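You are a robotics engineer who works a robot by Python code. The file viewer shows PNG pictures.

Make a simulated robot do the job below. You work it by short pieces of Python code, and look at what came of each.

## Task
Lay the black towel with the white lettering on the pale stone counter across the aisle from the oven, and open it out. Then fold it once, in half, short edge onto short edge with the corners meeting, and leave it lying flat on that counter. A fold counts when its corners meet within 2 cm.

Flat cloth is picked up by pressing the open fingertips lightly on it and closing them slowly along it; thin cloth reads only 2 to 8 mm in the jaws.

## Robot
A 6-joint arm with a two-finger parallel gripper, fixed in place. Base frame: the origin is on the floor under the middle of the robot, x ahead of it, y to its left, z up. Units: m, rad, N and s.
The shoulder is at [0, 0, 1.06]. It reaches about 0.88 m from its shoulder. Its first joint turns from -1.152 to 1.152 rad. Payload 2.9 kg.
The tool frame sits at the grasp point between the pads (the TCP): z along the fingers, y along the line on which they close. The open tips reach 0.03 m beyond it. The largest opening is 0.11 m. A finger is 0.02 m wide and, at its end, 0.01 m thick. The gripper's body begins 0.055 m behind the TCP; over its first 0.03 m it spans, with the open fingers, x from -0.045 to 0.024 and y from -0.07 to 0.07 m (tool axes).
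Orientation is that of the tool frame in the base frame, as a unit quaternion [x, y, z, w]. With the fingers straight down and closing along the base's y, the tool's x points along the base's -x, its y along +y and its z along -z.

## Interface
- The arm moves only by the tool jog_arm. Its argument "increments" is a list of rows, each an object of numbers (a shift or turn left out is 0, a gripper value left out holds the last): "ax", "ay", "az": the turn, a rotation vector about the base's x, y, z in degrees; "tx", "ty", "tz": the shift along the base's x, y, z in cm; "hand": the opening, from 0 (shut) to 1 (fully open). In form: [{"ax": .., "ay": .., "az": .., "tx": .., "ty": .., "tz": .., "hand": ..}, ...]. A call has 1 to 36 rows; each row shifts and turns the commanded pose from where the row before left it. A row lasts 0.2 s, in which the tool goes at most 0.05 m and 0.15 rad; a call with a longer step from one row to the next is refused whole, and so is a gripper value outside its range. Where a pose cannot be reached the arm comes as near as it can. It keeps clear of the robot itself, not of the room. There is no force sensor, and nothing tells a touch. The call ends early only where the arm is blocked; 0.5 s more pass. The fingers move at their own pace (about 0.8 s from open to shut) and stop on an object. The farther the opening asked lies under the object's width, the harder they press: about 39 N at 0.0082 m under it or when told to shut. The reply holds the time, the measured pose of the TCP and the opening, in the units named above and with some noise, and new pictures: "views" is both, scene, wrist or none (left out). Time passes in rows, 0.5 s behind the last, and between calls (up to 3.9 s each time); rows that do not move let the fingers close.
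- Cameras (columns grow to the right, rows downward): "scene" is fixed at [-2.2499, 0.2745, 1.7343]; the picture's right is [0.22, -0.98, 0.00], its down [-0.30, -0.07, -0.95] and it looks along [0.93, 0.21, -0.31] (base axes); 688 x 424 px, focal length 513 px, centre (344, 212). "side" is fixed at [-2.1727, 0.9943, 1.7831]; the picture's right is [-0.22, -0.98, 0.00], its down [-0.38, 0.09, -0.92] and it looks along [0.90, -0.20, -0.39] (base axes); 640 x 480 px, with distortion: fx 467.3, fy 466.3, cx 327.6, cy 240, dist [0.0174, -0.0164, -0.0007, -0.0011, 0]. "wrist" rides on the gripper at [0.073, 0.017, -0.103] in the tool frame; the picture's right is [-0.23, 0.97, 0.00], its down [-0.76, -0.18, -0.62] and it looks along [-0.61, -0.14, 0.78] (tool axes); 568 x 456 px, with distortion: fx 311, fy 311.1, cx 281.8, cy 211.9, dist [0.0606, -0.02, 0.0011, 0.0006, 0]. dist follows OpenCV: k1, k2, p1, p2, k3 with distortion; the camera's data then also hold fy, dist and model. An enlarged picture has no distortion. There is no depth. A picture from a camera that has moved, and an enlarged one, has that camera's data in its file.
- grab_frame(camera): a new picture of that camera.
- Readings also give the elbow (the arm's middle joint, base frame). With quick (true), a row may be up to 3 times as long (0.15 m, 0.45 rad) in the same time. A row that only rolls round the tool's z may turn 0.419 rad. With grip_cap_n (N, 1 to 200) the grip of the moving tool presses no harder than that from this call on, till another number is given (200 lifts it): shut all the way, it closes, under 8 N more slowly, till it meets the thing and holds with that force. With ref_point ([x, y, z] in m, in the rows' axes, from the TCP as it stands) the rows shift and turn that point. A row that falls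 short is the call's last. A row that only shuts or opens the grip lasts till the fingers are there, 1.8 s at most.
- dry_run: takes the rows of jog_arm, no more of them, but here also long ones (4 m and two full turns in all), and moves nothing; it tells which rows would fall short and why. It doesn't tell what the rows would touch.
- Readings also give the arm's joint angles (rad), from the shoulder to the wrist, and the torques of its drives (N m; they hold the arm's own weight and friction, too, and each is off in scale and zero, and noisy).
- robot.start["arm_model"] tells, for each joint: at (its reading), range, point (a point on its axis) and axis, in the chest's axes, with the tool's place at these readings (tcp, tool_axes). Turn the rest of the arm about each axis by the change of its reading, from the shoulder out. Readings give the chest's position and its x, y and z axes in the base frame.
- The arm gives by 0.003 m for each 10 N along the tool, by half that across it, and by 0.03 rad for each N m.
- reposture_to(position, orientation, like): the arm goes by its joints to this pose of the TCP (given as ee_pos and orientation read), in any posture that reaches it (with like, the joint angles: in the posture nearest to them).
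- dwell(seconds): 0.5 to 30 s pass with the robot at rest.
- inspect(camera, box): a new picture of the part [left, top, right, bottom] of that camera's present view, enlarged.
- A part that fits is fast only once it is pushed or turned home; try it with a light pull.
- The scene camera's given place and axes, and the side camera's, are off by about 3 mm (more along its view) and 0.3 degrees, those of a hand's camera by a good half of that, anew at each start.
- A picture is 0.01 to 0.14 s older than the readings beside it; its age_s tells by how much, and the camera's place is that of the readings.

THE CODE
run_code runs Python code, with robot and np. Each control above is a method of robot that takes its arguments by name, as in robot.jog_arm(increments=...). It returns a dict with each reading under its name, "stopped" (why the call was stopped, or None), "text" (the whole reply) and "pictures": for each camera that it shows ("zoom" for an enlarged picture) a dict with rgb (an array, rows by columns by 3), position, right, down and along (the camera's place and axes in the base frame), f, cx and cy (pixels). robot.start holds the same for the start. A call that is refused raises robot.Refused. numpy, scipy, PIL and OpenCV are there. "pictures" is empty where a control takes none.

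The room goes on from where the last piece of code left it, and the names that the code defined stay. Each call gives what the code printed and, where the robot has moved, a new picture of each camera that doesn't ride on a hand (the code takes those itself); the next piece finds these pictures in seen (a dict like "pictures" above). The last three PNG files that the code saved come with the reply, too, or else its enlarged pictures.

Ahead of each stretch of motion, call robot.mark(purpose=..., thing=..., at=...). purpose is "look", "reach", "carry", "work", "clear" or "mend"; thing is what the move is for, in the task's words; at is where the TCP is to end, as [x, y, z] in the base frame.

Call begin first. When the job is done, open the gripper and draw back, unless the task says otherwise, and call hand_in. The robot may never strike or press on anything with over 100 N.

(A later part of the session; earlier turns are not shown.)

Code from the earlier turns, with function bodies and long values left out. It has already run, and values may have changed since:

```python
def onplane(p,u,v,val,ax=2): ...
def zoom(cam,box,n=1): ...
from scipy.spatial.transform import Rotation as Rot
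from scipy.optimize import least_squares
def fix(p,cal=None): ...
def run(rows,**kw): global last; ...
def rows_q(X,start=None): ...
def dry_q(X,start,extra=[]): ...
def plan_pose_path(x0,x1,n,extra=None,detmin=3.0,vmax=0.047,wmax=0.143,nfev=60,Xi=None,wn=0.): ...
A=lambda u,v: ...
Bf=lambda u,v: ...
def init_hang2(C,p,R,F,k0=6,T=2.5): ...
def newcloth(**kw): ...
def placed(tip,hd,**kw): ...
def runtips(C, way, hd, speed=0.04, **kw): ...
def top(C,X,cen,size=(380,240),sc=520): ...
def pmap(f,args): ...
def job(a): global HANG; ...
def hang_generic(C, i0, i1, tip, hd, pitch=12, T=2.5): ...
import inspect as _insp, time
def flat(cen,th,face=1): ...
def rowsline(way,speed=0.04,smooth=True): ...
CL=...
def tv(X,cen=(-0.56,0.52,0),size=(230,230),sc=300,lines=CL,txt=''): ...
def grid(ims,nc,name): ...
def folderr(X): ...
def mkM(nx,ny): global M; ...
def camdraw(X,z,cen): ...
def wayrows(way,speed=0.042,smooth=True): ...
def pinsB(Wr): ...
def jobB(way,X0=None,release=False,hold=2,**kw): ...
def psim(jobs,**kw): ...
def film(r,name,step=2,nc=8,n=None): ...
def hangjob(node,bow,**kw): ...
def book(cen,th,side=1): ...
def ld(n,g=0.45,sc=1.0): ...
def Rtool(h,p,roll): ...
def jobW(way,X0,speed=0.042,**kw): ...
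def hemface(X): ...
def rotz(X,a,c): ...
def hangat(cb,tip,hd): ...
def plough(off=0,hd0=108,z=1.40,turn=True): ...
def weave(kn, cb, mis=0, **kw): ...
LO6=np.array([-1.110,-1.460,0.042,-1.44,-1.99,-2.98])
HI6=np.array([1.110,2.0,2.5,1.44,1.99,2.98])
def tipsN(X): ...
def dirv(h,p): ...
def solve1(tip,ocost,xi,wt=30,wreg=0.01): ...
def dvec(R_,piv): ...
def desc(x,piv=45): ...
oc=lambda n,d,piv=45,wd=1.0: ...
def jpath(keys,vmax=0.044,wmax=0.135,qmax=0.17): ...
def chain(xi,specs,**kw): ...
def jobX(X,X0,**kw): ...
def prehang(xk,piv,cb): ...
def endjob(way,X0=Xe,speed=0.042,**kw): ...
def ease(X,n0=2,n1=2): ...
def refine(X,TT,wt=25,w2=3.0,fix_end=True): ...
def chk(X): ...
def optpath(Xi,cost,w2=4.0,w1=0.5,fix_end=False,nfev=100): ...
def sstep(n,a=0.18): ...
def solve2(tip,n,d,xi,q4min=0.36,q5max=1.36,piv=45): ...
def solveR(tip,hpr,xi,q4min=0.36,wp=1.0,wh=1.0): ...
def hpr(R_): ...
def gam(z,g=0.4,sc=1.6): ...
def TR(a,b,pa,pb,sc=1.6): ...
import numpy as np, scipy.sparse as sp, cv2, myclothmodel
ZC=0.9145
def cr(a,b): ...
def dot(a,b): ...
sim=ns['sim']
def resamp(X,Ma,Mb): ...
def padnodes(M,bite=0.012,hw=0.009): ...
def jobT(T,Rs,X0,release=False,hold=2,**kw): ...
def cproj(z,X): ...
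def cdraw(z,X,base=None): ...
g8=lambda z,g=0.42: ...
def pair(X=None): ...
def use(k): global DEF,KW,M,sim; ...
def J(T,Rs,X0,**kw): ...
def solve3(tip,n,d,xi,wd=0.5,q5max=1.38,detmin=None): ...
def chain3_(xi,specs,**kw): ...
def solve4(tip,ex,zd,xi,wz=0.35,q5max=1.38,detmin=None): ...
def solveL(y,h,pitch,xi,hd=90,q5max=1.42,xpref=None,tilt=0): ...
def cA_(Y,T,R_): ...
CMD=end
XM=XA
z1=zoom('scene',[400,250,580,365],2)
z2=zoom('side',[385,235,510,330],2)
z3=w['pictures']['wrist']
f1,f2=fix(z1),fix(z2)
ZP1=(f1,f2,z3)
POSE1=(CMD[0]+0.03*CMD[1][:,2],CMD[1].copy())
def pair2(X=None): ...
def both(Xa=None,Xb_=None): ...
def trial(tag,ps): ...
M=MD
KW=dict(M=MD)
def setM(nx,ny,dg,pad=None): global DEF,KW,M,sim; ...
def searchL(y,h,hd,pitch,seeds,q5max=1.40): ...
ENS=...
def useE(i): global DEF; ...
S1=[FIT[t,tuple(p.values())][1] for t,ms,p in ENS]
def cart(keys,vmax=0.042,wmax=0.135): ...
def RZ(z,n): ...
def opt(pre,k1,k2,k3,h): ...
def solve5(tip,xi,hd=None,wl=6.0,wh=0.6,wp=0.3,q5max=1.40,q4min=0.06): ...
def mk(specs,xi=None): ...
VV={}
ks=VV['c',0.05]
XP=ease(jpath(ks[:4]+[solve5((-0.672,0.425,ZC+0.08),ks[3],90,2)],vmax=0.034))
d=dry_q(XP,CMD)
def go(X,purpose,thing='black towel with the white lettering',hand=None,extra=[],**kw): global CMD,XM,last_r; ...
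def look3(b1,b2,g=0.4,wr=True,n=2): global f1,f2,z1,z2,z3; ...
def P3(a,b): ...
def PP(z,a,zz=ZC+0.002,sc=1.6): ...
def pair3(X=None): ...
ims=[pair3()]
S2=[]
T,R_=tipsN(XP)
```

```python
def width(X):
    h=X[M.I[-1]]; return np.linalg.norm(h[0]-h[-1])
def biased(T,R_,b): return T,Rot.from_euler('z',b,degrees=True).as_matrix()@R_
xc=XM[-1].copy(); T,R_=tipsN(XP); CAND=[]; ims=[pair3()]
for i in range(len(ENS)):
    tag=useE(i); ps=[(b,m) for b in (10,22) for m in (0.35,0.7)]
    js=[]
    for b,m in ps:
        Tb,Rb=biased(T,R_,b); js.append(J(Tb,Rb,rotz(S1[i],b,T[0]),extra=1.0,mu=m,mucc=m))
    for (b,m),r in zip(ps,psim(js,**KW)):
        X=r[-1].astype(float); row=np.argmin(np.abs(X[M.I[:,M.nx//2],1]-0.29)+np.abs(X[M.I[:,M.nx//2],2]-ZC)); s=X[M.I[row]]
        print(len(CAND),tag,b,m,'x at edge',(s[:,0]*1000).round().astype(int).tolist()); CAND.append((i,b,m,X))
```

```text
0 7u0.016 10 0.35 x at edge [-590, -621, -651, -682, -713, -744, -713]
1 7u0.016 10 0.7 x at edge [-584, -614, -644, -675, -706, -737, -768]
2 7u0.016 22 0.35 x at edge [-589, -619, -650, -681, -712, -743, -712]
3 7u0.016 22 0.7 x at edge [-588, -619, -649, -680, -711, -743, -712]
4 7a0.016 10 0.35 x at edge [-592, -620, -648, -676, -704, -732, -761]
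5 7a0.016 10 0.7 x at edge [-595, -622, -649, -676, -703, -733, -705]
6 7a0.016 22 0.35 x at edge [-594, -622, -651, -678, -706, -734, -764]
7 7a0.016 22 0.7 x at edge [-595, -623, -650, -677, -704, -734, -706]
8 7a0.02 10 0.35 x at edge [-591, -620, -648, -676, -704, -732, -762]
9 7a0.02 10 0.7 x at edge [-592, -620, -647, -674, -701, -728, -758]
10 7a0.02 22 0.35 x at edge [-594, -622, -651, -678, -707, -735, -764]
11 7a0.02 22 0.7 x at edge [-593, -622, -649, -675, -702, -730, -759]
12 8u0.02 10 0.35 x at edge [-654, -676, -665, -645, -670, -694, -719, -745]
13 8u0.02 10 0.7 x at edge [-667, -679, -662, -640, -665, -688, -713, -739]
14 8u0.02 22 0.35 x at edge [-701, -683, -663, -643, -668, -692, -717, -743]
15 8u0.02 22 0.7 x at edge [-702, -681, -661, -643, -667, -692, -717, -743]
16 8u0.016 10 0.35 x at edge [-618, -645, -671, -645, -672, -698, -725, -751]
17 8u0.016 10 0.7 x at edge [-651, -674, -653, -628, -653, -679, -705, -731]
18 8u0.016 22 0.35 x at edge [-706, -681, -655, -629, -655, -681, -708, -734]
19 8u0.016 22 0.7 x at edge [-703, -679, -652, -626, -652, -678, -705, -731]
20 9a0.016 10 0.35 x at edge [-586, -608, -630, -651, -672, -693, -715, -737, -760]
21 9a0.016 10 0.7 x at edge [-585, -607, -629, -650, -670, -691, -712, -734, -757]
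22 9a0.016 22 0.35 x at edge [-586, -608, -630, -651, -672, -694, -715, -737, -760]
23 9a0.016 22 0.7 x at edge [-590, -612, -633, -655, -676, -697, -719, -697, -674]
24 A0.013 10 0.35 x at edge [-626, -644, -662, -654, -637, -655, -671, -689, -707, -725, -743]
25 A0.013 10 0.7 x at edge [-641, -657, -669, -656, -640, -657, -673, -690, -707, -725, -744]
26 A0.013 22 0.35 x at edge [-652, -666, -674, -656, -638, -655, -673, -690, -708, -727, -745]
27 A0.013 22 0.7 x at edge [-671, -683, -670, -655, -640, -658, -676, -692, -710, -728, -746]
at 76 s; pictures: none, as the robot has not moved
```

```python
def poses(ks,**kw): return tipsN(ease(jpath(ks,**kw)))
xa=xc
tailk=[((-0.70,0.50,ZC+0.12),85,1),((-0.62,0.61,ZC+0.125),80,0.8)]
RM={}
RM['slide']=poses(mk([((-0.73,0.385,ZC+0.085),90,2),((-0.79,0.35,ZC+0.10),100,1),((-0.765,0.43,ZC+0.12),90,1)]+tailk,xa))
RM['slide hi']=poses(mk([((-0.73,0.39,ZC+0.14),90,2),((-0.81,0.35,ZC+0.16),100,1),((-0.77,0.44,ZC+0.15),90,1)]+tailk,xa))
back=[((-0.66,0.30,ZC+0.075),90,6),((-0.66,0.19,ZC+0.09),90,3)]
RM['redo left']=poses(mk(back+[((-0.645,0.21,ZC+0.06),85,1),((-0.67,0.28,ZC+0.05),90,2),((-0.72,0.34,ZC+0.06),90,2),((-0.72,0.42,ZC+0.09),90,2)]+tailk,xa))
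RM['redo tilt']=poses(mk(back+[((-0.665,0.21,ZC+0.05),88,0.7),((-0.66,0.30,ZC+0.04),88,0.7),((-0.67,0.40,ZC+0.06),88,1)]+tailk,xa))
Pc=(T[-1],R_[-1]); RT=tipsN(mk(tailk,xa)[-1])[1][0]
for nm,hd,h,dx in (('O2 80',80,0.06,0),('O2 92',92,0.06,0),('O2 92 left',92,0.06,-0.04),('O2 92 h.1',92,0.10,0),('O2 92 h.03',92,0.03,0)):
    RM[nm]=cart([Pc,((-0.65,0.28,ZC+0.09),RZ((115,-52),108)),((-0.63,0.18,ZC+h+0.02),RZ((hd+3,-70),hd)),((-0.63,0.19,ZC+h),RZ((hd+3,-70),hd),4),((-0.595,0.30,ZC+h),RZ((hd+3,-69),hd)),((-0.585+dx,0.40,ZC+h+0.01),RZ((110-dx*400,-62),hd)),((-0.65,0.52,ZC+0.11),RZ((120,-35),100)),((-0.62,0.61,ZC+0.125),RT)])
ims=[]; t=time.time()
for c in (3,7,14,15,17,18,19,23,27):
    i,b,m,X=CAND[c]; tag=useE(i); js=[J(*biased(*v,b),X,mu=m,mucc=m) for v in RM.values()]; R=psim(js,**KW)
    for key,r,j in zip(RM,R,js): ims.append(tv(r[min(len(r)-1,len(j['T']))],cen=(-0.66,0.44,0),lines=CL[:1],size=(140,130),sc=290,txt=f'{c} {key}'))
print(time.time()-t); grid(ims,len(RM),'b.png')
```

```text
185.56891679763794
at 76 s; pictures: b.png
```

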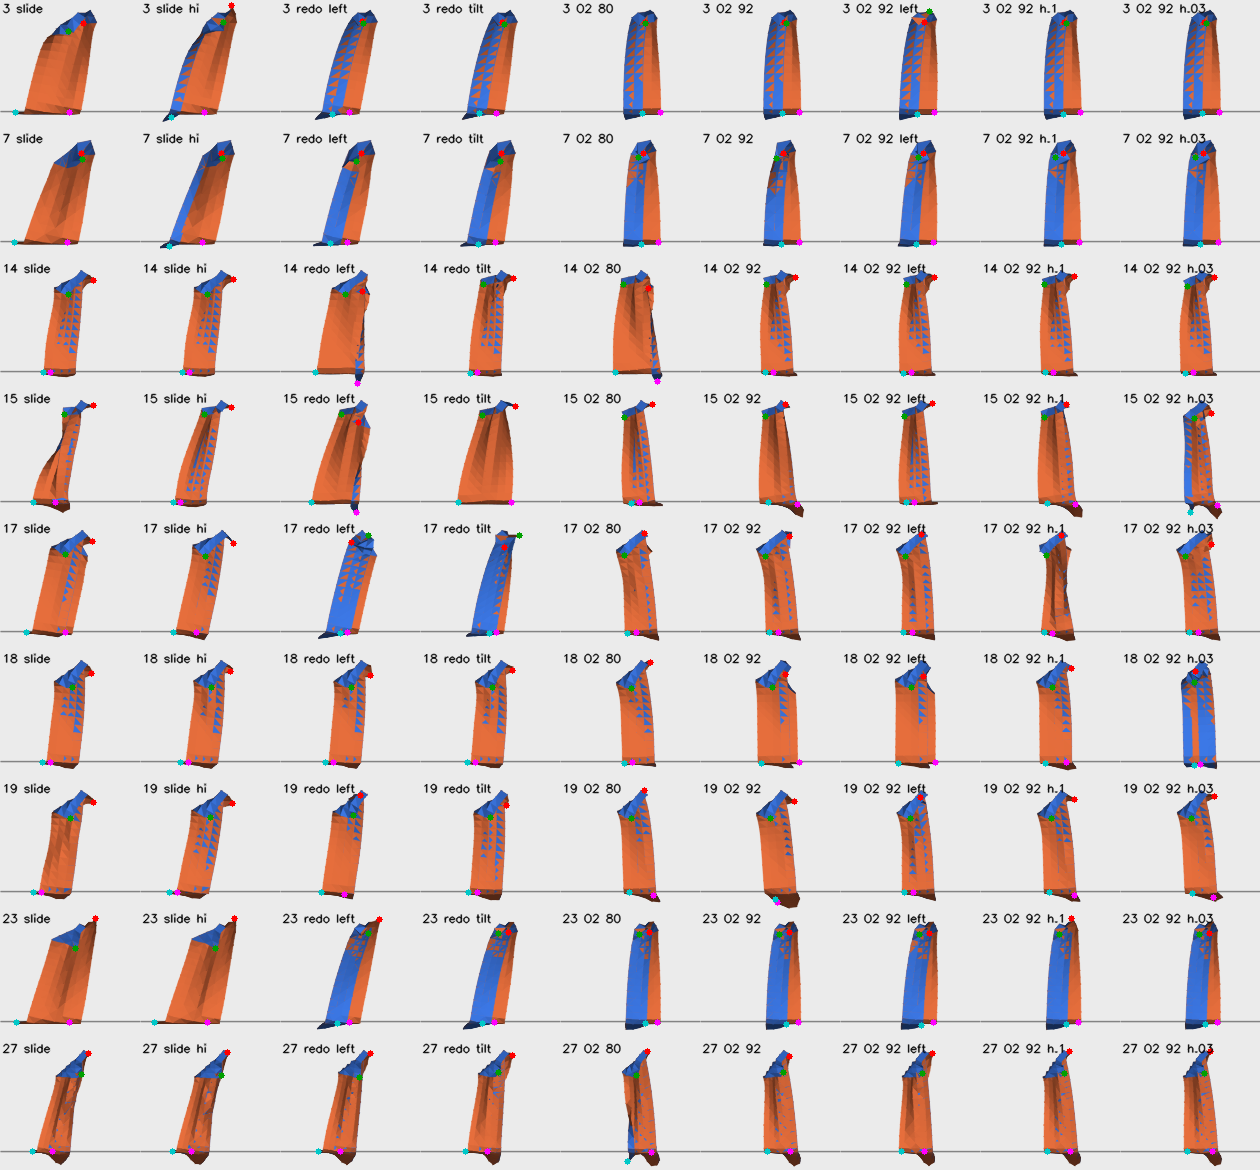

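```python
look3([395,262,470,345],[378,258,438,303],g=0.36,wr=False,n=4)
z3=zoom('wrist',[0,0,300,260],3); gam(z3,0.42,1.8).save('c.png')
```

```text
Traceback (most recent call last):
  File "code115", line 2, in <module>
    look3([395,262,470,345],[378,258,438,303],g=0.36,wr=False,n=4)
    ~~~~~^^^^^^^^^^^^^^^^^^^^^^^^^^^^^^^^^^^^^^^^^^^^^^^^^^^^^^^^^
  File "code111", line 4, in look3
    z1=zoom('scene',b1,n); z2=zoom('side',b2,n); f1,f2=fix(z1),fix(z2); gam(z1,g).save('a.png'); gam(z2,g).save('b.png')
                                                       ~~~^^^^
  File "code7", line 9, in fix
    k=cname(p); c=cal[k]; R=Rot.from_rotvec(c[:3]).as_matrix(); o=dict(p); b=s['pictures'][k]
  File "code7", line 6, in cname
    if np.linalg.norm(np.array(p.get('pos0',p['position']))-s['pictures'][k]['position'])<1e-3: return k
                                                            ~^^^^^^^^^^^^
IndexError: only integers, slices (`:`), ellipsis (`...`), numpy.newaxis (`None`) and integer or boolean arrays are valid indices
at 76 s; pictures: 405_zoom.png, 406_zoom.png, 407_zoom.png
```

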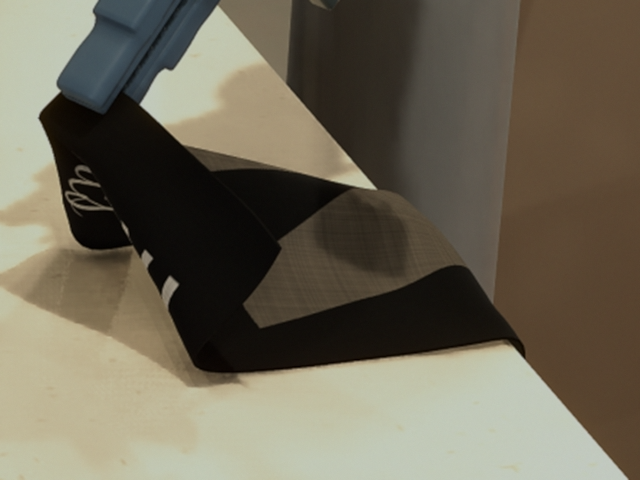

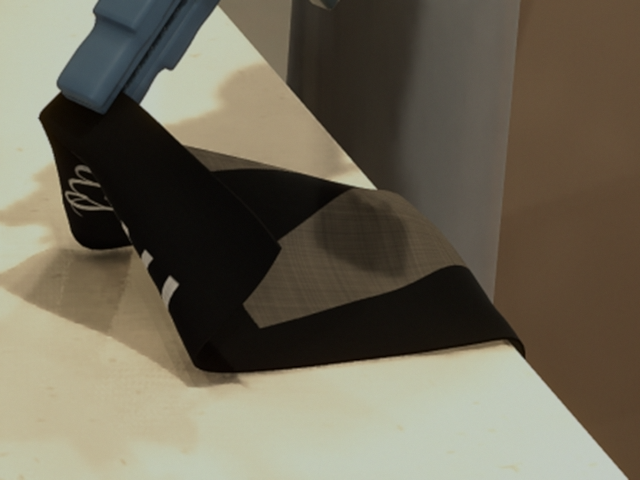

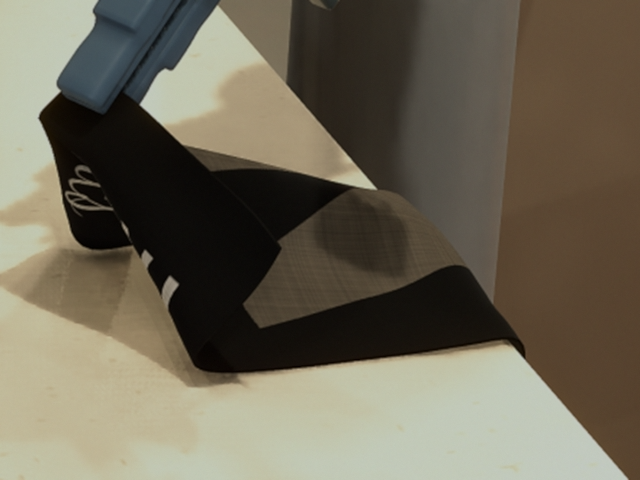

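```python
import types
s=robot.start
_G=dict(globals())
def _own(f): return types.FunctionType(f.__code__,_G,f.__name__,f.__defaults__,f.__closure__)
for nm in ('cname','fix','tri','ray','onplane','proj','fk','fkN','jacN','detN','toolR','q7','rows_q','rows_from_poses','qpath','dry_q'):
    _G[nm]=_own(globals()[nm]); globals()[nm]=_G[nm]
print(desc(xc,0))
look3([395,262,470,345],[378,258,438,303],g=0.36,wr=False,n=4)
z3=zoom('wrist',[0,0,300,260],3); gam(z3,0.42,1.8).save('c.png')
```

```text
tip [-0.672  0.425  0.995] h 0.080 z(117, -42) n(112, 48) d(117, -42) q[ 0.36 -1.46  0.06 -0.88 -0.86 -1.7 ] det 1.1
at 76 s; pictures: a.png, b.png, c.png
```

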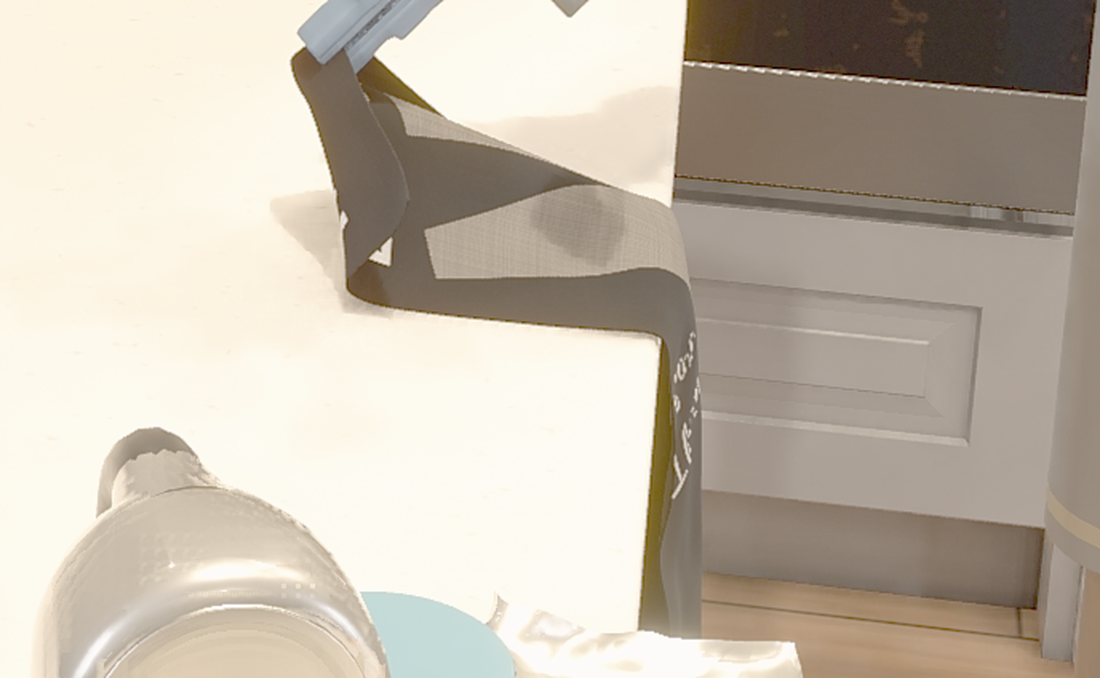

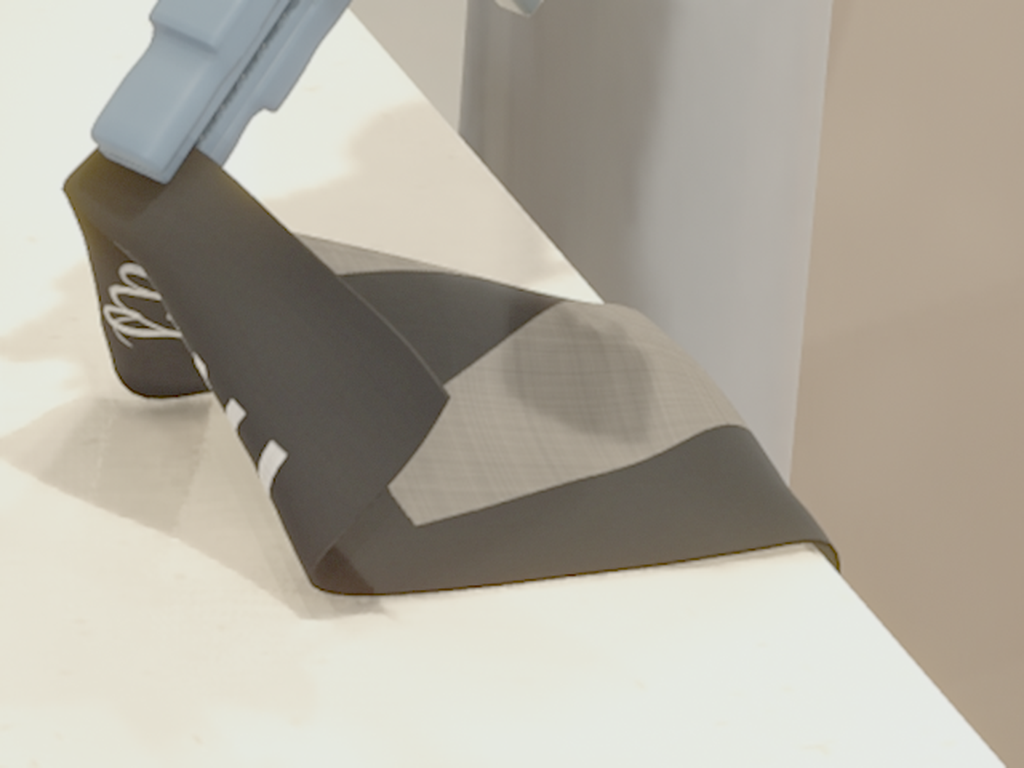

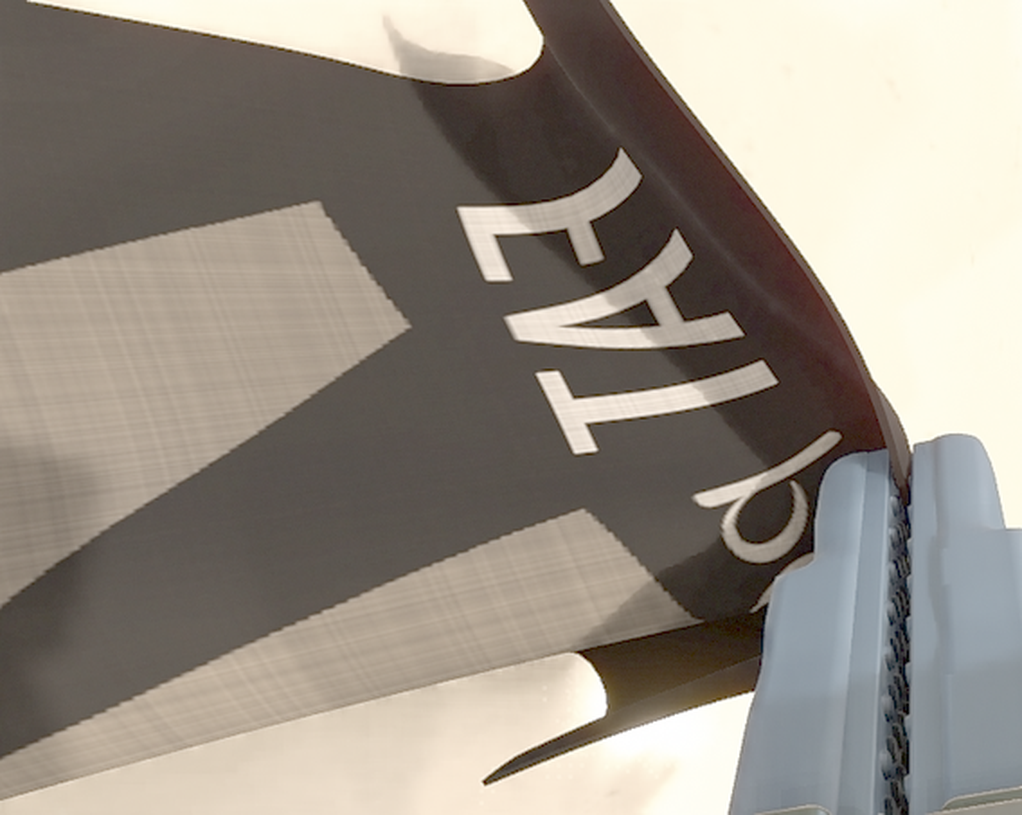

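```python
def appr(ks,pre=[]):
    return cart([POSE1]+pre+[ks[0],((ks[0][0][0],ks[0][0][1]+0.001,ks[0][0][2]),ks[0][1],4)]+ks[1:]+[((-0.66,0.52,ZC+0.11),RZ((120,-35),100)),((-0.63,0.60,ZC+0.12),RZ((124,-30),96))],vmax=0.036)
H=lambda h: ZC+h
PC={}
PC['first']=appr([((-0.68,0.2,H(.065)),RZ((111,-48),110)),((-0.66,0.3,H(.05)),RZ((109,-52),109)),((-0.67,0.4,H(.07)),RZ((116,-46),111))])
PC['slide']=appr([((-0.655,0.2,H(.05)),RZ((125,-62),108)),((-0.67,0.27,H(.045)),RZ((118,-55),108)),((-0.715,0.33,H(.06)),RZ((122,-47),110)),((-0.72,0.42,H(.09)),RZ((122,-38),108))])
PC['slide tilt']=appr([((-0.655,0.2,H(.05)),RZ((125,-62),95)),((-0.67,0.27,H(.045)),RZ((118,-55),95)),((-0.715,0.33,H(.06)),RZ((122,-47),100)),((-0.72,0.42,H(.09)),RZ((122,-38),100))])
for hd,h in ((95,.05),(80,.05),(65,.05),(80,.025),(80,.1)):
    PC[f'O2 {hd} {h}']=appr([((-0.625,0.19,H(h)),RZ((hd,-71),hd)),((-0.595,0.3,H(h)),RZ((hd+5,-69),hd)),((-0.60,0.39,H(h+.01)),RZ((115,-62),hd+5))])
def apprS(ks,pre): return cart([POSE1]+pre+[ks[0],((ks[0][0][0],ks[0][0][1]+0.001,ks[0][0][2]),ks[0][1],4)]+ks[1:]+[((-0.6,0.6,ZC+0.11),ks[-1][1])],vmax=0.036)
for hd in (250,268):
    PC[f'O3 {hd}']=apprS([((-0.62,0.17,H(.06)),RZ((hd-3,-75),hd)),((-0.574,0.3,H(.06)),RZ((hd-4,-76),hd)),((-0.56,0.39,H(.06)),RZ((190,-80),hd))],[((-0.64,0.15,H(.08)),RZ((100,-75),60)),((-0.63,0.15,H(.07)),RZ((340,-80),340))])
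ims=[]; t=time.time()
for i,b,m in ((3,0,0.6),(3,12,0.4),(4,10,0.7),(4,20,0.4),(6,10,0.5),(0,5,0.5),(1,0,0.5),(2,10,0.5),(5,0,0.5)):
    tag=useE(i); js=[J(*biased(*v,b),rotz(S1[i],b,POSE1[0]),mu=m,mucc=m) for v in PC.values()]; R=psim(js,**KW)
    for key,r,j in zip(PC,R,js): ims.append(tv(r[min(len(r)-1,len(j['T']))],cen=(-0.65,0.44,0),lines=CL[:1],size=(135,130),sc=290,txt=f'{tag[:2]} {b} {key}'))
print(time.time()-t); grid(ims,len(PC),'b.png')
```

```text
197.4662628173828
at 76 s; pictures: b.png
```

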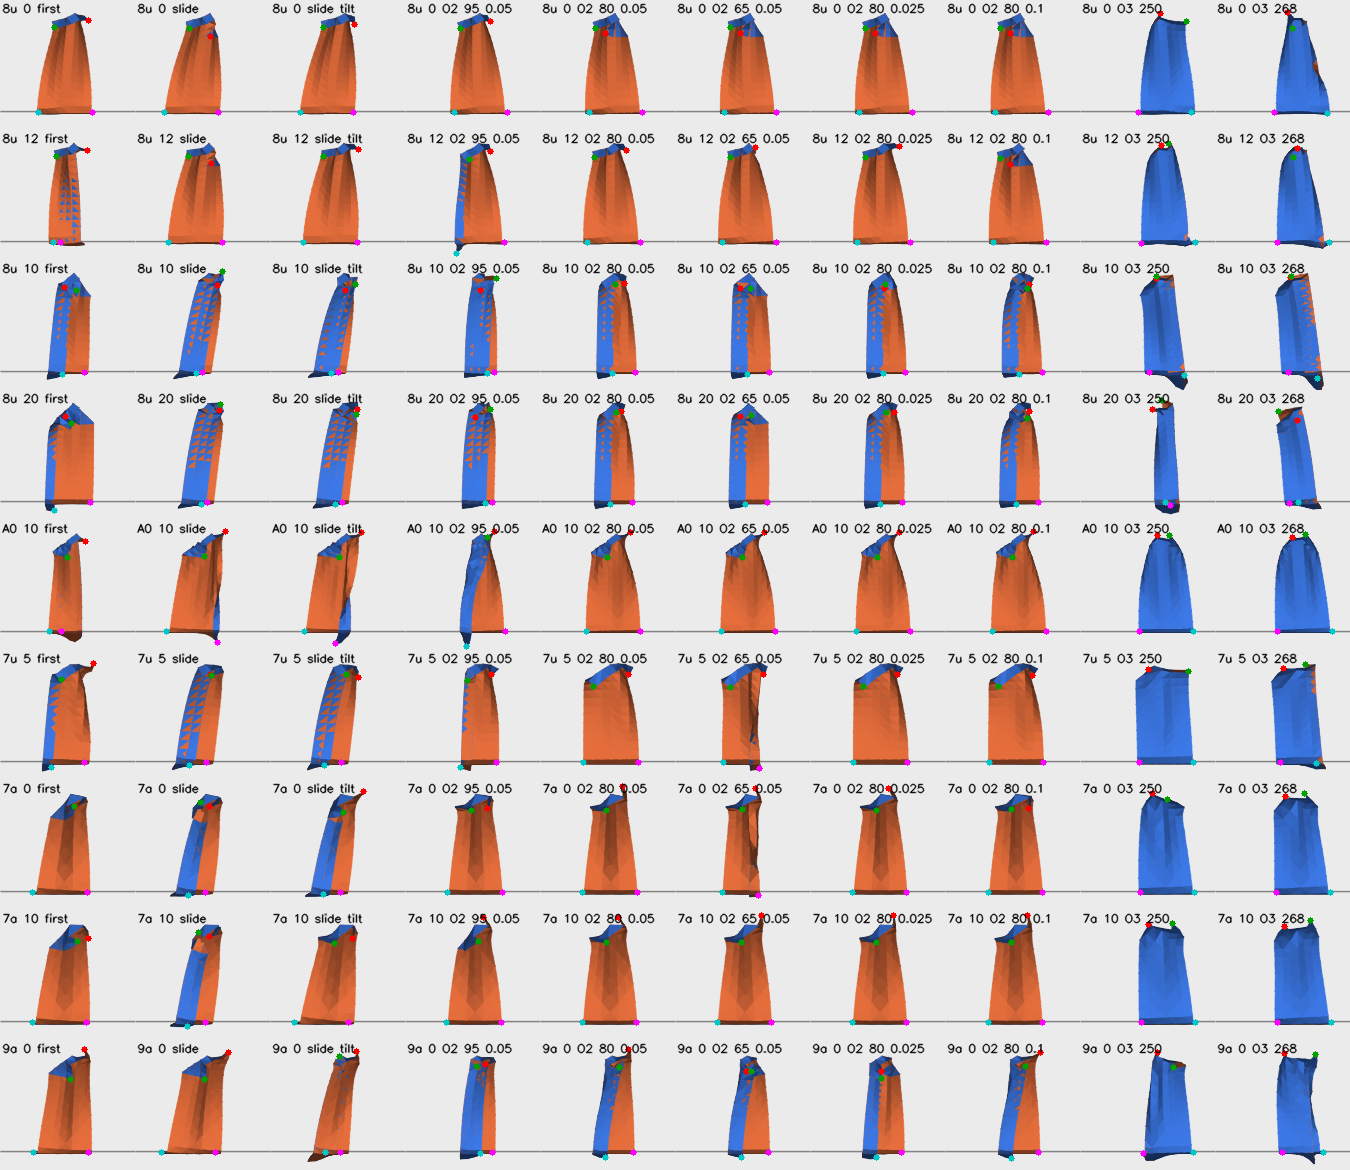

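```python
fa1,fb1=ZP1[0],ZP1[1]
for k,(a,b) in {'far leg corner':((422,347),(445,440)),'far hip':((428,441),(447,549)),'near cuff a':((503,274),(573,349)),'near cuff b':((531,306),(603,377)),'far cuff':((470,238),(521,238)),'FAT corner':((647,208),(704,245)),'F foot':((548,270),(610,334))}.items():
    o=TR(a,b,fa1,fb1); print(k,(o[0]-POSE1[0]).round(3),round(o[1][0],4))
def solve6(tip,Rt,xi,w=(1,1,1),q5max=1.40,wt=100):
    tip=np.array(tip)
    def f(x):
        T,R_=tipsN(x); e=Rot.from_matrix(Rt.T@R_[0]).as_rotvec()
        return np.r_[wt*(T[0]-tip),e*np.array(w),0.004*(x-xi),30*max(0,abs(x[3])-q5max),30*max(0,0.06-x[2]),30*max(0,-1.97-x[4]),1.0*(x[1]-LO6[1])]
    return least_squares(f,np.clip(xi,LO6+1e-4,HI6-1e-4),bounds=(LO6,HI6)).x
k1=solve6((-0.665,0.31,H(.075)),RZ((120,-52),108),xc)
k2=solve6((-0.655,0.20,H(.07)),RZ((150,-70),98),np.array([0.25,-1.45,0.12,-0.4,-1.4,-0.8]))
k3=solve6((-0.62,0.19,H(.055)),RZ((80,-71),80),np.array([0.27,-1.44,0.16,0.93,-1.96,0.78]))
k4=solve6((-0.605,0.28,H(.05)),RZ((82,-70),80),k3); k5=solve6((-0.605,0.36,H(.055)),RZ((110,-68),84),k4)
for x in (xc,k1,k2,k3,k4,k5): print(desc(x,0))
XB=ease(jpath([xc,k1,k2,k3],qmax=0.19)); print(chk(XB)); [print(desc(x,0)) for x in XB]; print(dry_q(XB,CMD))
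```

```text
far leg corner [ 0.011  0.043 -0.154] 0.0022
far hip [ 0.012  0.035 -0.215] 0.0009
near cuff a [-0.034  0.006 -0.083] 0.0
near cuff b [-0.037 -0.01  -0.099] 0.0002
far cuff [-0.011  0.023 -0.055] 0.0184
FAT corner [-0.018 -0.066 -0.044] 0.0001
F foot [-0.025 -0.018 -0.082] 0.0001
tip [-0.672  0.425  0.995] h 0.080 z(117, -42) n(112, 48) d(117, -42) q[ 0.36 -1.46  0.06 -0.88 -0.86 -1.7 ] det 1.1
tip [-0.665  0.31   0.99 ] h 0.075 z(117, -54) n(108, 36) d(117, -54) q[ 0.21 -1.46  0.17 -1.28 -1.07 -1.91] det 10.4
tip [-0.655  0.2    0.984] h 0.070 z(150, -73) n(98, 11) d(150, -73) q[ 0.17 -1.37  0.07 -1.4  -1.47 -1.76] det 12.3
tip [-0.62   0.19   0.969] h 0.055 z(79, -71) n(80, 19) d(79, -71) q[ 0.26 -1.42  0.11  0.97 -1.97  0.84] det 10.4
tip [-0.605  0.28   0.965] h 0.050 z(88, -71) n(80, 19) d(88, -71) q[ 0.41 -1.46  0.18  1.09 -1.92  0.8 ] det 10.0
tip [-0.605  0.36   0.97 ] h 0.055 z(129, -74) n(86, 11) d(129, -74) q[ 0.58 -1.46  0.21  0.95 -1.67  0.42] det 8.7
rows 25 step 0.040 rot 0.124 dq 0.18 det 1.1..13.1
tip [-0.672  0.425  0.995] h 0.080 z(117, -42) n(112, 48) d(117, -42) q[ 0.36 -1.46  0.06 -0.88 -0.86 -1.7 ] det 1.1
tip [-0.672  0.413  0.999] h 0.085 z(116, -43) n(112, 47) d(116, -43) q[ 0.34 -1.46  0.08 -0.94 -0.87 -1.74] det 2.8
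tip [-0.671  0.387  1.005] h 0.090 z(115, -44) n(112, 46) d(115, -44) q[ 0.29 -1.46  0.12 -1.05 -0.91 -1.81] det 5.7
tip [-0.668  0.345  1.001] h 0.087 z(115, -48) n(110, 42) d(115, -48) q[ 0.24 -1.46  0.16 -1.19 -0.98 -1.88] det 8.8
tip [-0.665  0.306  0.988] h 0.073 z(117, -54) n(108, 35) d(117, -54) q[ 0.21 -1.46  0.17 -1.29 -1.08 -1.91] det 10.5
tip [-0.662  0.275  0.981] h 0.067 z(122, -60) n(105, 29) d(122, -60) q[ 0.19 -1.44  0.14 -1.34 -1.19 -1.89] det 11.0
tip [-0.659  0.246  0.981] h 0.066 z(129, -66) n(103, 22) d(129, -66) q[ 0.18 -1.41  0.11 -1.37 -1.3  -1.85] det 11.3
tip [-0.656  0.217  0.983] h 0.069 z(140, -70) n(101, 15) d(140, -70) q[ 0.18 -1.38  0.08 -1.39 -1.4  -1.81] det 11.9
tip [-0.655  0.195  0.984] h 0.069 z(154, -73) n(97, 9) d(154, -73) q[ 0.17 -1.37  0.07 -1.4  -1.49 -1.73] det 12.5
tip [-0.657  0.176  0.983] h 0.068 z(171, -74) n(93, 3) d(171, -74) q[ 0.17 -1.37  0.07 -1.37 -1.57 -1.61] det 13.0
tip [-0.66   0.157  0.983] h 0.069 z(188, -75) n(90, -2) d(188, -75) q[ 0.18 -1.37  0.07 -1.29 -1.66 -1.45] det 13.1
tip [-0.66   0.142  0.984] h 0.069 z(204, -75) n(87, -7) d(204, -75) q[ 0.18 -1.37  0.07 -1.18 -1.72 -1.27] det 12.6
tip [-0.659  0.132  0.985] h 0.070 z(217, -76) n(85, -10) d(217, -76) q[ 0.18 -1.37  0.07 -1.05 -1.78 -1.1 ] det 11.5
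tip [-0.655  0.125  0.985] h 0.070 z(229, -77) n(83, -11) d(229, -77) q[ 0.18 -1.37  0.07 -0.91 -1.82 -0.93] det 10.0
tip [-0.651  0.121  0.984] h 0.070 z(242, -78) n(81, -11) d(242, -78) q[ 0.19 -1.38  0.07 -0.76 -1.85 -0.75] det 8.1
tip [-0.645  0.12   0.983] h 0.069 z(257, -80) n(80, -10) d(257, -80) q[ 0.19 -1.38  0.08 -0.59 -1.88 -0.58] det 6.2
tip [-0.639  0.122  0.982] h 0.067 z(275, -82) n(79, -8) d(275, -82) q[ 0.2  -1.38  0.08 -0.42 -1.91 -0.41] det 4.4
tip [-0.633  0.127  0.98 ] h 0.066 z(300, -83) n(78, -5) d(300, -83) q[ 0.2  -1.39  0.08 -0.25 -1.92 -0.24] det 3.1
tip [-0.628  0.133  0.978] h 0.064 z(333, -84) n(78, -2) d(333, -84) q[ 0.21 -1.39  0.08 -0.07 -1.94 -0.07] det 2.4
tip [-0.624  0.141  0.977] h 0.062 z(6, -83) n(78, 2) d(6, -83) q[ 0.22 -1.39  0.09  0.1  -1.95  0.09] det 2.4
tip [-0.621  0.15   0.975] h 0.061 z(30, -81) n(78, 6) d(30, -81) q[ 0.23 -1.4   0.09  0.27 -1.96  0.24] det 3.2
tip [-0.619  0.16   0.974] h 0.059 z(47, -79) n(79, 9) d(47, -79) q[ 0.23 -1.4   0.09  0.45 -1.96  0.4 ] det 4.5
tip [-0.618  0.17   0.972] h 0.058 z(60, -76) n(79, 13) d(60, -76) q[ 0.24 -1.41  0.1   0.62 -1.97  0.55] det 6.3
tip [-0.619  0.18   0.971] h 0.056 z(70, -74) n(80, 16) d(70, -74) q[ 0.25 -1.41  0.1   0.79 -1.97  0.7 ] det 8.4
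tip [-0.62   0.187  0.97 ] h 0.055 z(76, -72) n(80, 18) d(76, -72) q[ 0.26 -1.42  0.1   0.91 -1.97  0.79] det 9.8
tip [-0.62   0.19   0.969] h 0.055 z(79, -71) n(80, 19) d(79, -71) q[ 0.26 -1.42  0.11  0.97 -1.97  0.84] det 10.4
every row is in reach
at 76 s; pictures: scene, side
```

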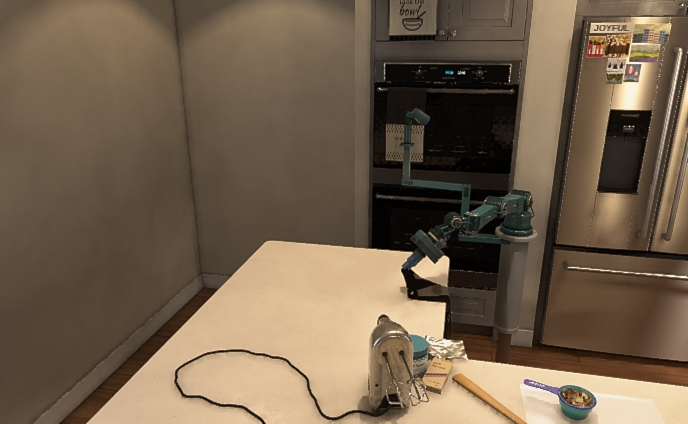

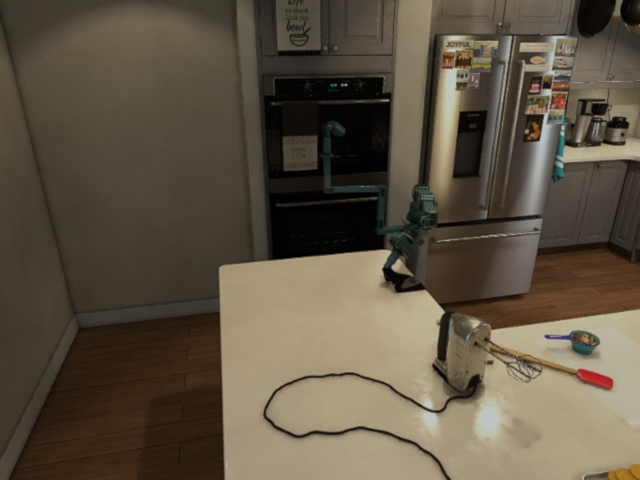

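```python
PC={'first':PC['first']}
for n_ in (92,102):
  for nm,pts in (('early',((-0.645,0.2),(-0.65,0.26),(-0.69,0.31),(-0.725,0.37),(-0.73,0.43))),('late',((-0.645,0.2),(-0.64,0.29),(-0.675,0.335),(-0.72,0.38),(-0.73,0.44))),('mild',((-0.645,0.2),(-0.645,0.27),(-0.665,0.32),(-0.69,0.38),(-0.70,0.44))),('none',((-0.645,0.2),(-0.645,0.27),(-0.645,0.32),(-0.65,0.38),(-0.66,0.44)))):
    ks=[];xi=k1
    for (x_,y_),h in zip(pts,(0.055,0.045,0.05,0.07,0.09)):
        xi=solve5((x_,y_,H(h)),xi,n_+(0 if y_<0.36 else 4),wl=0.8,wh=1.5,wp=0.0); T_,R_=tipsN(xi); ks.append((T_[0],R_[0]))
        if nm=='early': print(desc(xi,0),round(float(np.degrees(np.arcsin(R_[0][2,0])))))
    PC[f'{nm} {n_}']=appr(ks)
ims=[]; t=time.time()
for i,b,m in ((3,6,0.7),(3,12,0.4),(3,12,0.8),(3,18,0.5),(6,0,0.5),(6,8,0.7),(2,10,0.5),(5,0,0.5)):
    tag=useE(i); js=[J(*biased(*v,b),rotz(S1[i],b,POSE1[0]),mu=m,mucc=m) for v in PC.values()]; R=psim(js,**KW)
    for key,r,j in zip(PC,R,js): ims.append(tv(r[min(len(r)-1,len(j['T']))],cen=(-0.65,0.44,0),lines=CL[:1],size=(135,130),sc=290,txt=f'{tag[:2]} {b} {key}'))
print(time.time()-t); grid(ims,len(PC),'b.png')
```

```text
tip [-0.645  0.2    0.969] h 0.055 z(171, -76) n(92, 3) d(171, -76) q[ 0.22 -1.38  0.06 -1.4  -1.59 -1.65] det 13.3 14
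tip [-0.65   0.26   0.959] h 0.045 z(110, -59) n(88, 30) d(110, -59) q[ 0.14 -1.44  0.06 -1.4  -1.08 -1.6 ] det 8.2 10
tip [-0.69   0.31   0.964] h 0.050 z(120, -53) n(84, 31) d(120, -53) q[ 0.22 -1.46  0.06 -1.03 -1.03 -1.28] det 4.6 18
tip [-0.725  0.37   0.985] h 0.070 z(134, -47) n(82, 31) d(134, -47) q[ 0.34 -1.46  0.06 -0.57 -0.96 -0.97] det -1.1 28
tip [-0.73   0.43   1.005] h 0.090 z(141, -40) n(77, 28) d(141, -40) q[ 0.47 -1.46  0.06 -0.26 -0.87 -0.71] det -4.4 37
tip [-0.645  0.2    0.969] h 0.055 z(171, -76) n(101, 5) d(171, -76) q[ 0.22 -1.38  0.06 -1.4  -1.59 -1.82] det 13.3 13
tip [-0.65   0.26   0.959] h 0.045 z(110, -58) n(100, 31) d(110, -58) q[ 0.14 -1.44  0.06 -1.4  -1.08 -1.79] det 8.2 4
tip [-0.69   0.31   0.965] h 0.050 z(120, -53) n(96, 34) d(120, -53) q[ 0.22 -1.46  0.06 -1.03 -1.03 -1.47] det 4.6 12
tip [-0.725  0.37   0.985] h 0.070 z(134, -47) n(94, 36) d(134, -47) q[ 0.34 -1.46  0.06 -0.57 -0.96 -1.17] det -1.1 21
tip [-0.73   0.43   1.005] h 0.090 z(141, -40) n(87, 35) d(141, -40) q[ 0.47 -1.46  0.06 -0.26 -0.87 -0.92] det -4.4 30
125.70676779747009
at 76 s; pictures: b.png
```

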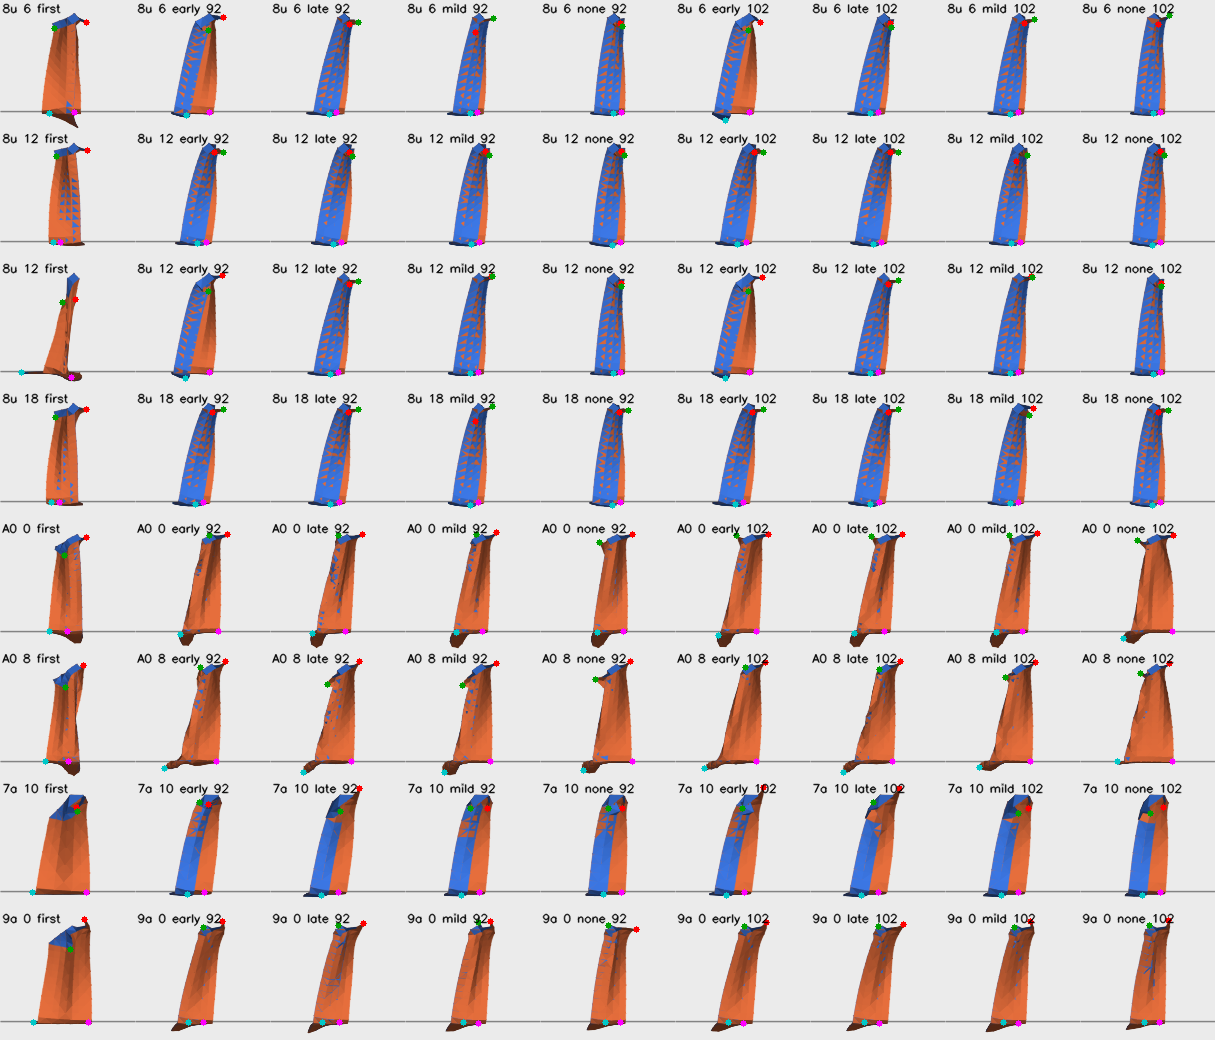

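```python
PC={}
def tiltR(R_,a): return R_@Rot.from_euler('y',-a,degrees=True).as_matrix()
def build(dn,sl,h=0.047):
    pts=((-0.675,0.20,0.06),(-0.655,0.255,h),(-0.652-0.25*sl,0.30,h),(-0.655-0.7*sl,0.35,h+0.005+0.1*sl),(-0.665-sl,0.41,h+0.022+0.25*sl)); out=[]; xi=VV['c',0.05][1]
    for j,(x_,y_,h_) in enumerate(pts):
        xi=solve5((x_,y_,H(h_)),xi,90,wl=6,wh=0.3,wp=0.0); x2=xi.copy(); x2[5]+=np.radians(dn)*(0.5 if j==0 else 1); out.append(x2)
    return out
KS={}
for dn in (0,7,14):
    for sl in (0,0.035,0.07):
        KS[dn,sl]=build(dn,sl); PC[f'{dn} {sl}']=appr([(lambda o:(o[0][0],o[1][0]))(tipsN(x)) for x in KS[dn,sl]])
[print(desc(x,0),round(float(np.degrees(np.arcsin(tipsN(x)[1][0][2,0]))))) for x in KS[7,0.035]]
ims=[]; t=time.time()
for i,b,m in ((3,6,0.7),(3,12,0.4),(3,12,0.7),(3,18,0.5),(6,0,0.5),(6,8,0.7),(2,10,0.5),(5,0,0.5)):
    tag=useE(i); js=[J(*biased(*v,b),rotz(S1[i],b,POSE1[0]),mu=m,mucc=m) for v in PC.values()]; R=psim(js,**KW)
    for key,r,j in zip(PC,R,js): ims.append(tv(r[min(len(r)-1,len(j['T']))],cen=(-0.65,0.44,0),lines=CL[:1],size=(135,130),sc=290,txt=f'{tag[:2]} {b} | {key}'))
print(time.time()-t); grid(ims,len(PC),'b.png')
```

```text
tip [-0.675  0.2    0.974] h 0.060 z(115, -56) n(111, 34) d(115, -56) q[ 0.04 -1.43  0.06 -1.4  -1.04 -1.87] det 7.6 2
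tip [-0.655  0.255  0.961] h 0.047 z(109, -56) n(100, 34) d(109, -56) q[ 0.12 -1.45  0.06 -1.4  -1.02 -1.77] det 7.4 4
tip [-0.661  0.3    0.962] h 0.047 z(110, -53) n(102, 36) d(110, -53) q[ 0.18 -1.46  0.06 -1.26 -1.   -1.72] det 6.4 4
tip [-0.679  0.35   0.97 ] h 0.056 z(118, -51) n(109, 39) d(118, -51) q[ 0.27 -1.46  0.06 -0.99 -0.99 -1.67] det 3.9 4
tip [-0.7    0.41   0.992] h 0.078 z(125, -44) n(115, 46) d(125, -44) q[ 0.37 -1.46  0.06 -0.7  -0.9  -1.6 ] det -0.4 5
64.75957560539246
at 76 s; pictures: b.png
```

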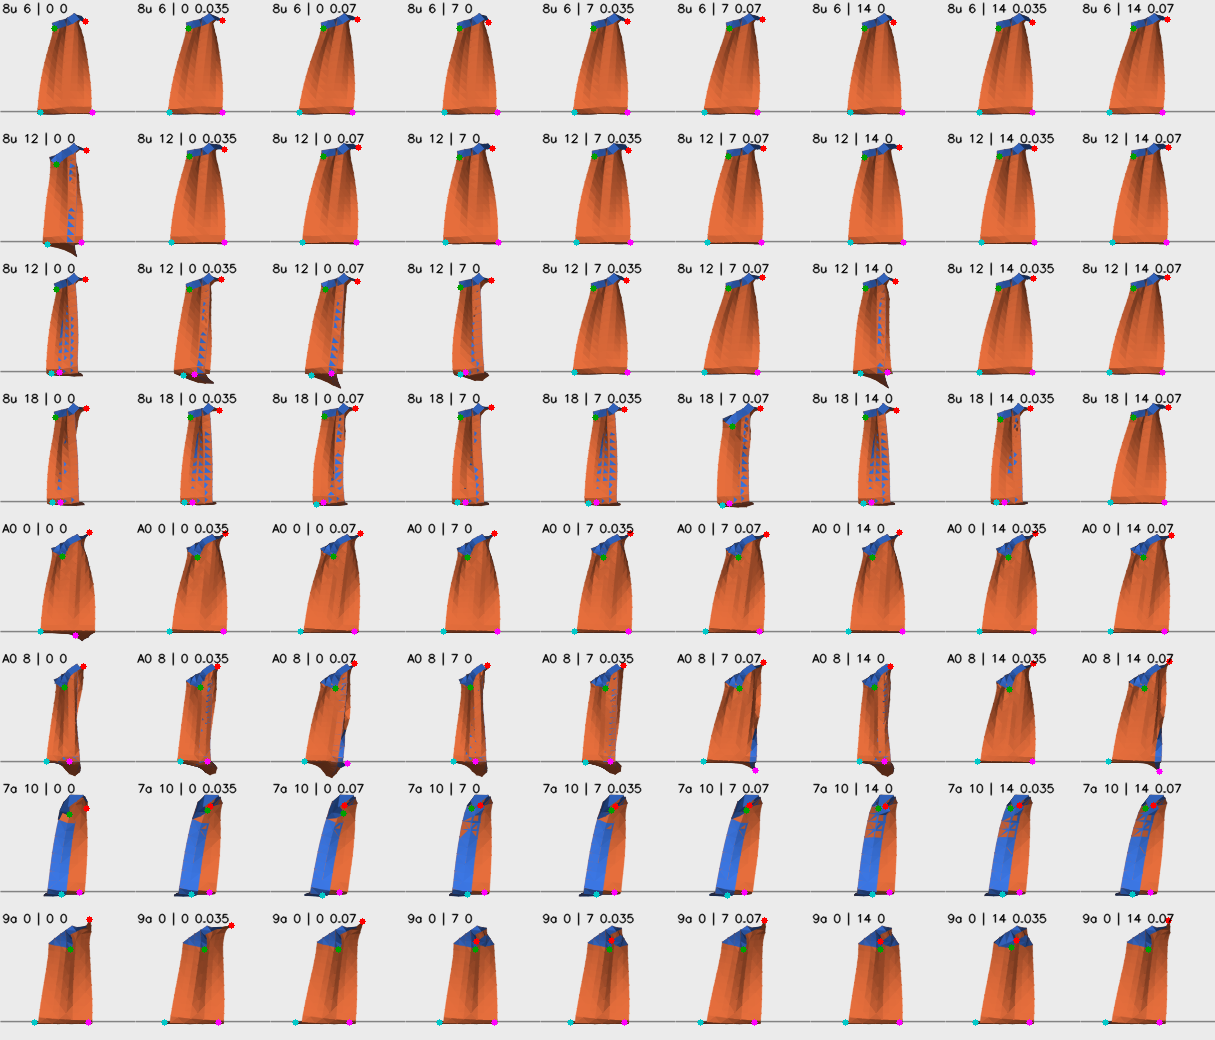

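```python
KSb=build(14,0.06)
xs0=solve5((-0.678,0.185,H(0.062)),KSb[0],90,wl=6,wh=0.3,wp=0.0); xs0[5]+=np.radians(9)
xm_=solve5((-0.668,0.31,H(0.066)),xc,90,wl=6,wh=0.3,wp=0.0); xm_[5]+=np.radians(3)
XB=ease(jpath([xc,xm_,xs0],vmax=0.036)); print(chk(XB)); print(desc(xs0,0)); d=dry_q(XB,CMD); print(d)
if d=='every row is in reach':
    r=go(XB,'mend')
    for i in range(8): robot.grab_frame(camera='side')
    look3([400,250,580,365],[385,235,510,330])
```

```text
rows 10 step 0.029 rot 0.064 dq 0.11 det 1.1..8.0
tip [-0.678  0.185  0.976] h 0.062 z(118, -57) n(107, 32) d(118, -57) q[ 0.02 -1.42  0.06 -1.4  -1.07 -1.8 ] det 8.0
every row is in reach
t: 78.0
ee_pos: [-0.6718, 0.1678, 1.002]
orientation: [-0.154, 0.946, 0.269, -0.089]
opening: 0.0017
joint angles: [0.019, -1.403, 0.0, 0.021, -1.367, -1.061, -1.758]
joint torques: [0.58, 17.58, 0.16, 6.03, 0.15, 0.41, 0.01]
elbow: [-0.3574, 0.0052, 1.15]
joints allow a turn about the tool's z of: [4.712, -1.222]
chest position: [-0.0004, 0.0, 1.0611]
chest axes: [[1.0, 0.0, 0.0], [0.0, 1.0, 0.0], [0.0, 0.0, 1.0]]
stopped: None  want [-0.6705  0.1707  1.0017] [ 0.024 -1.419  0.06  -1.4   -1.071 -1.802]
at 83 s; pictures: scene, side, a.png, b.png, c.png
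```

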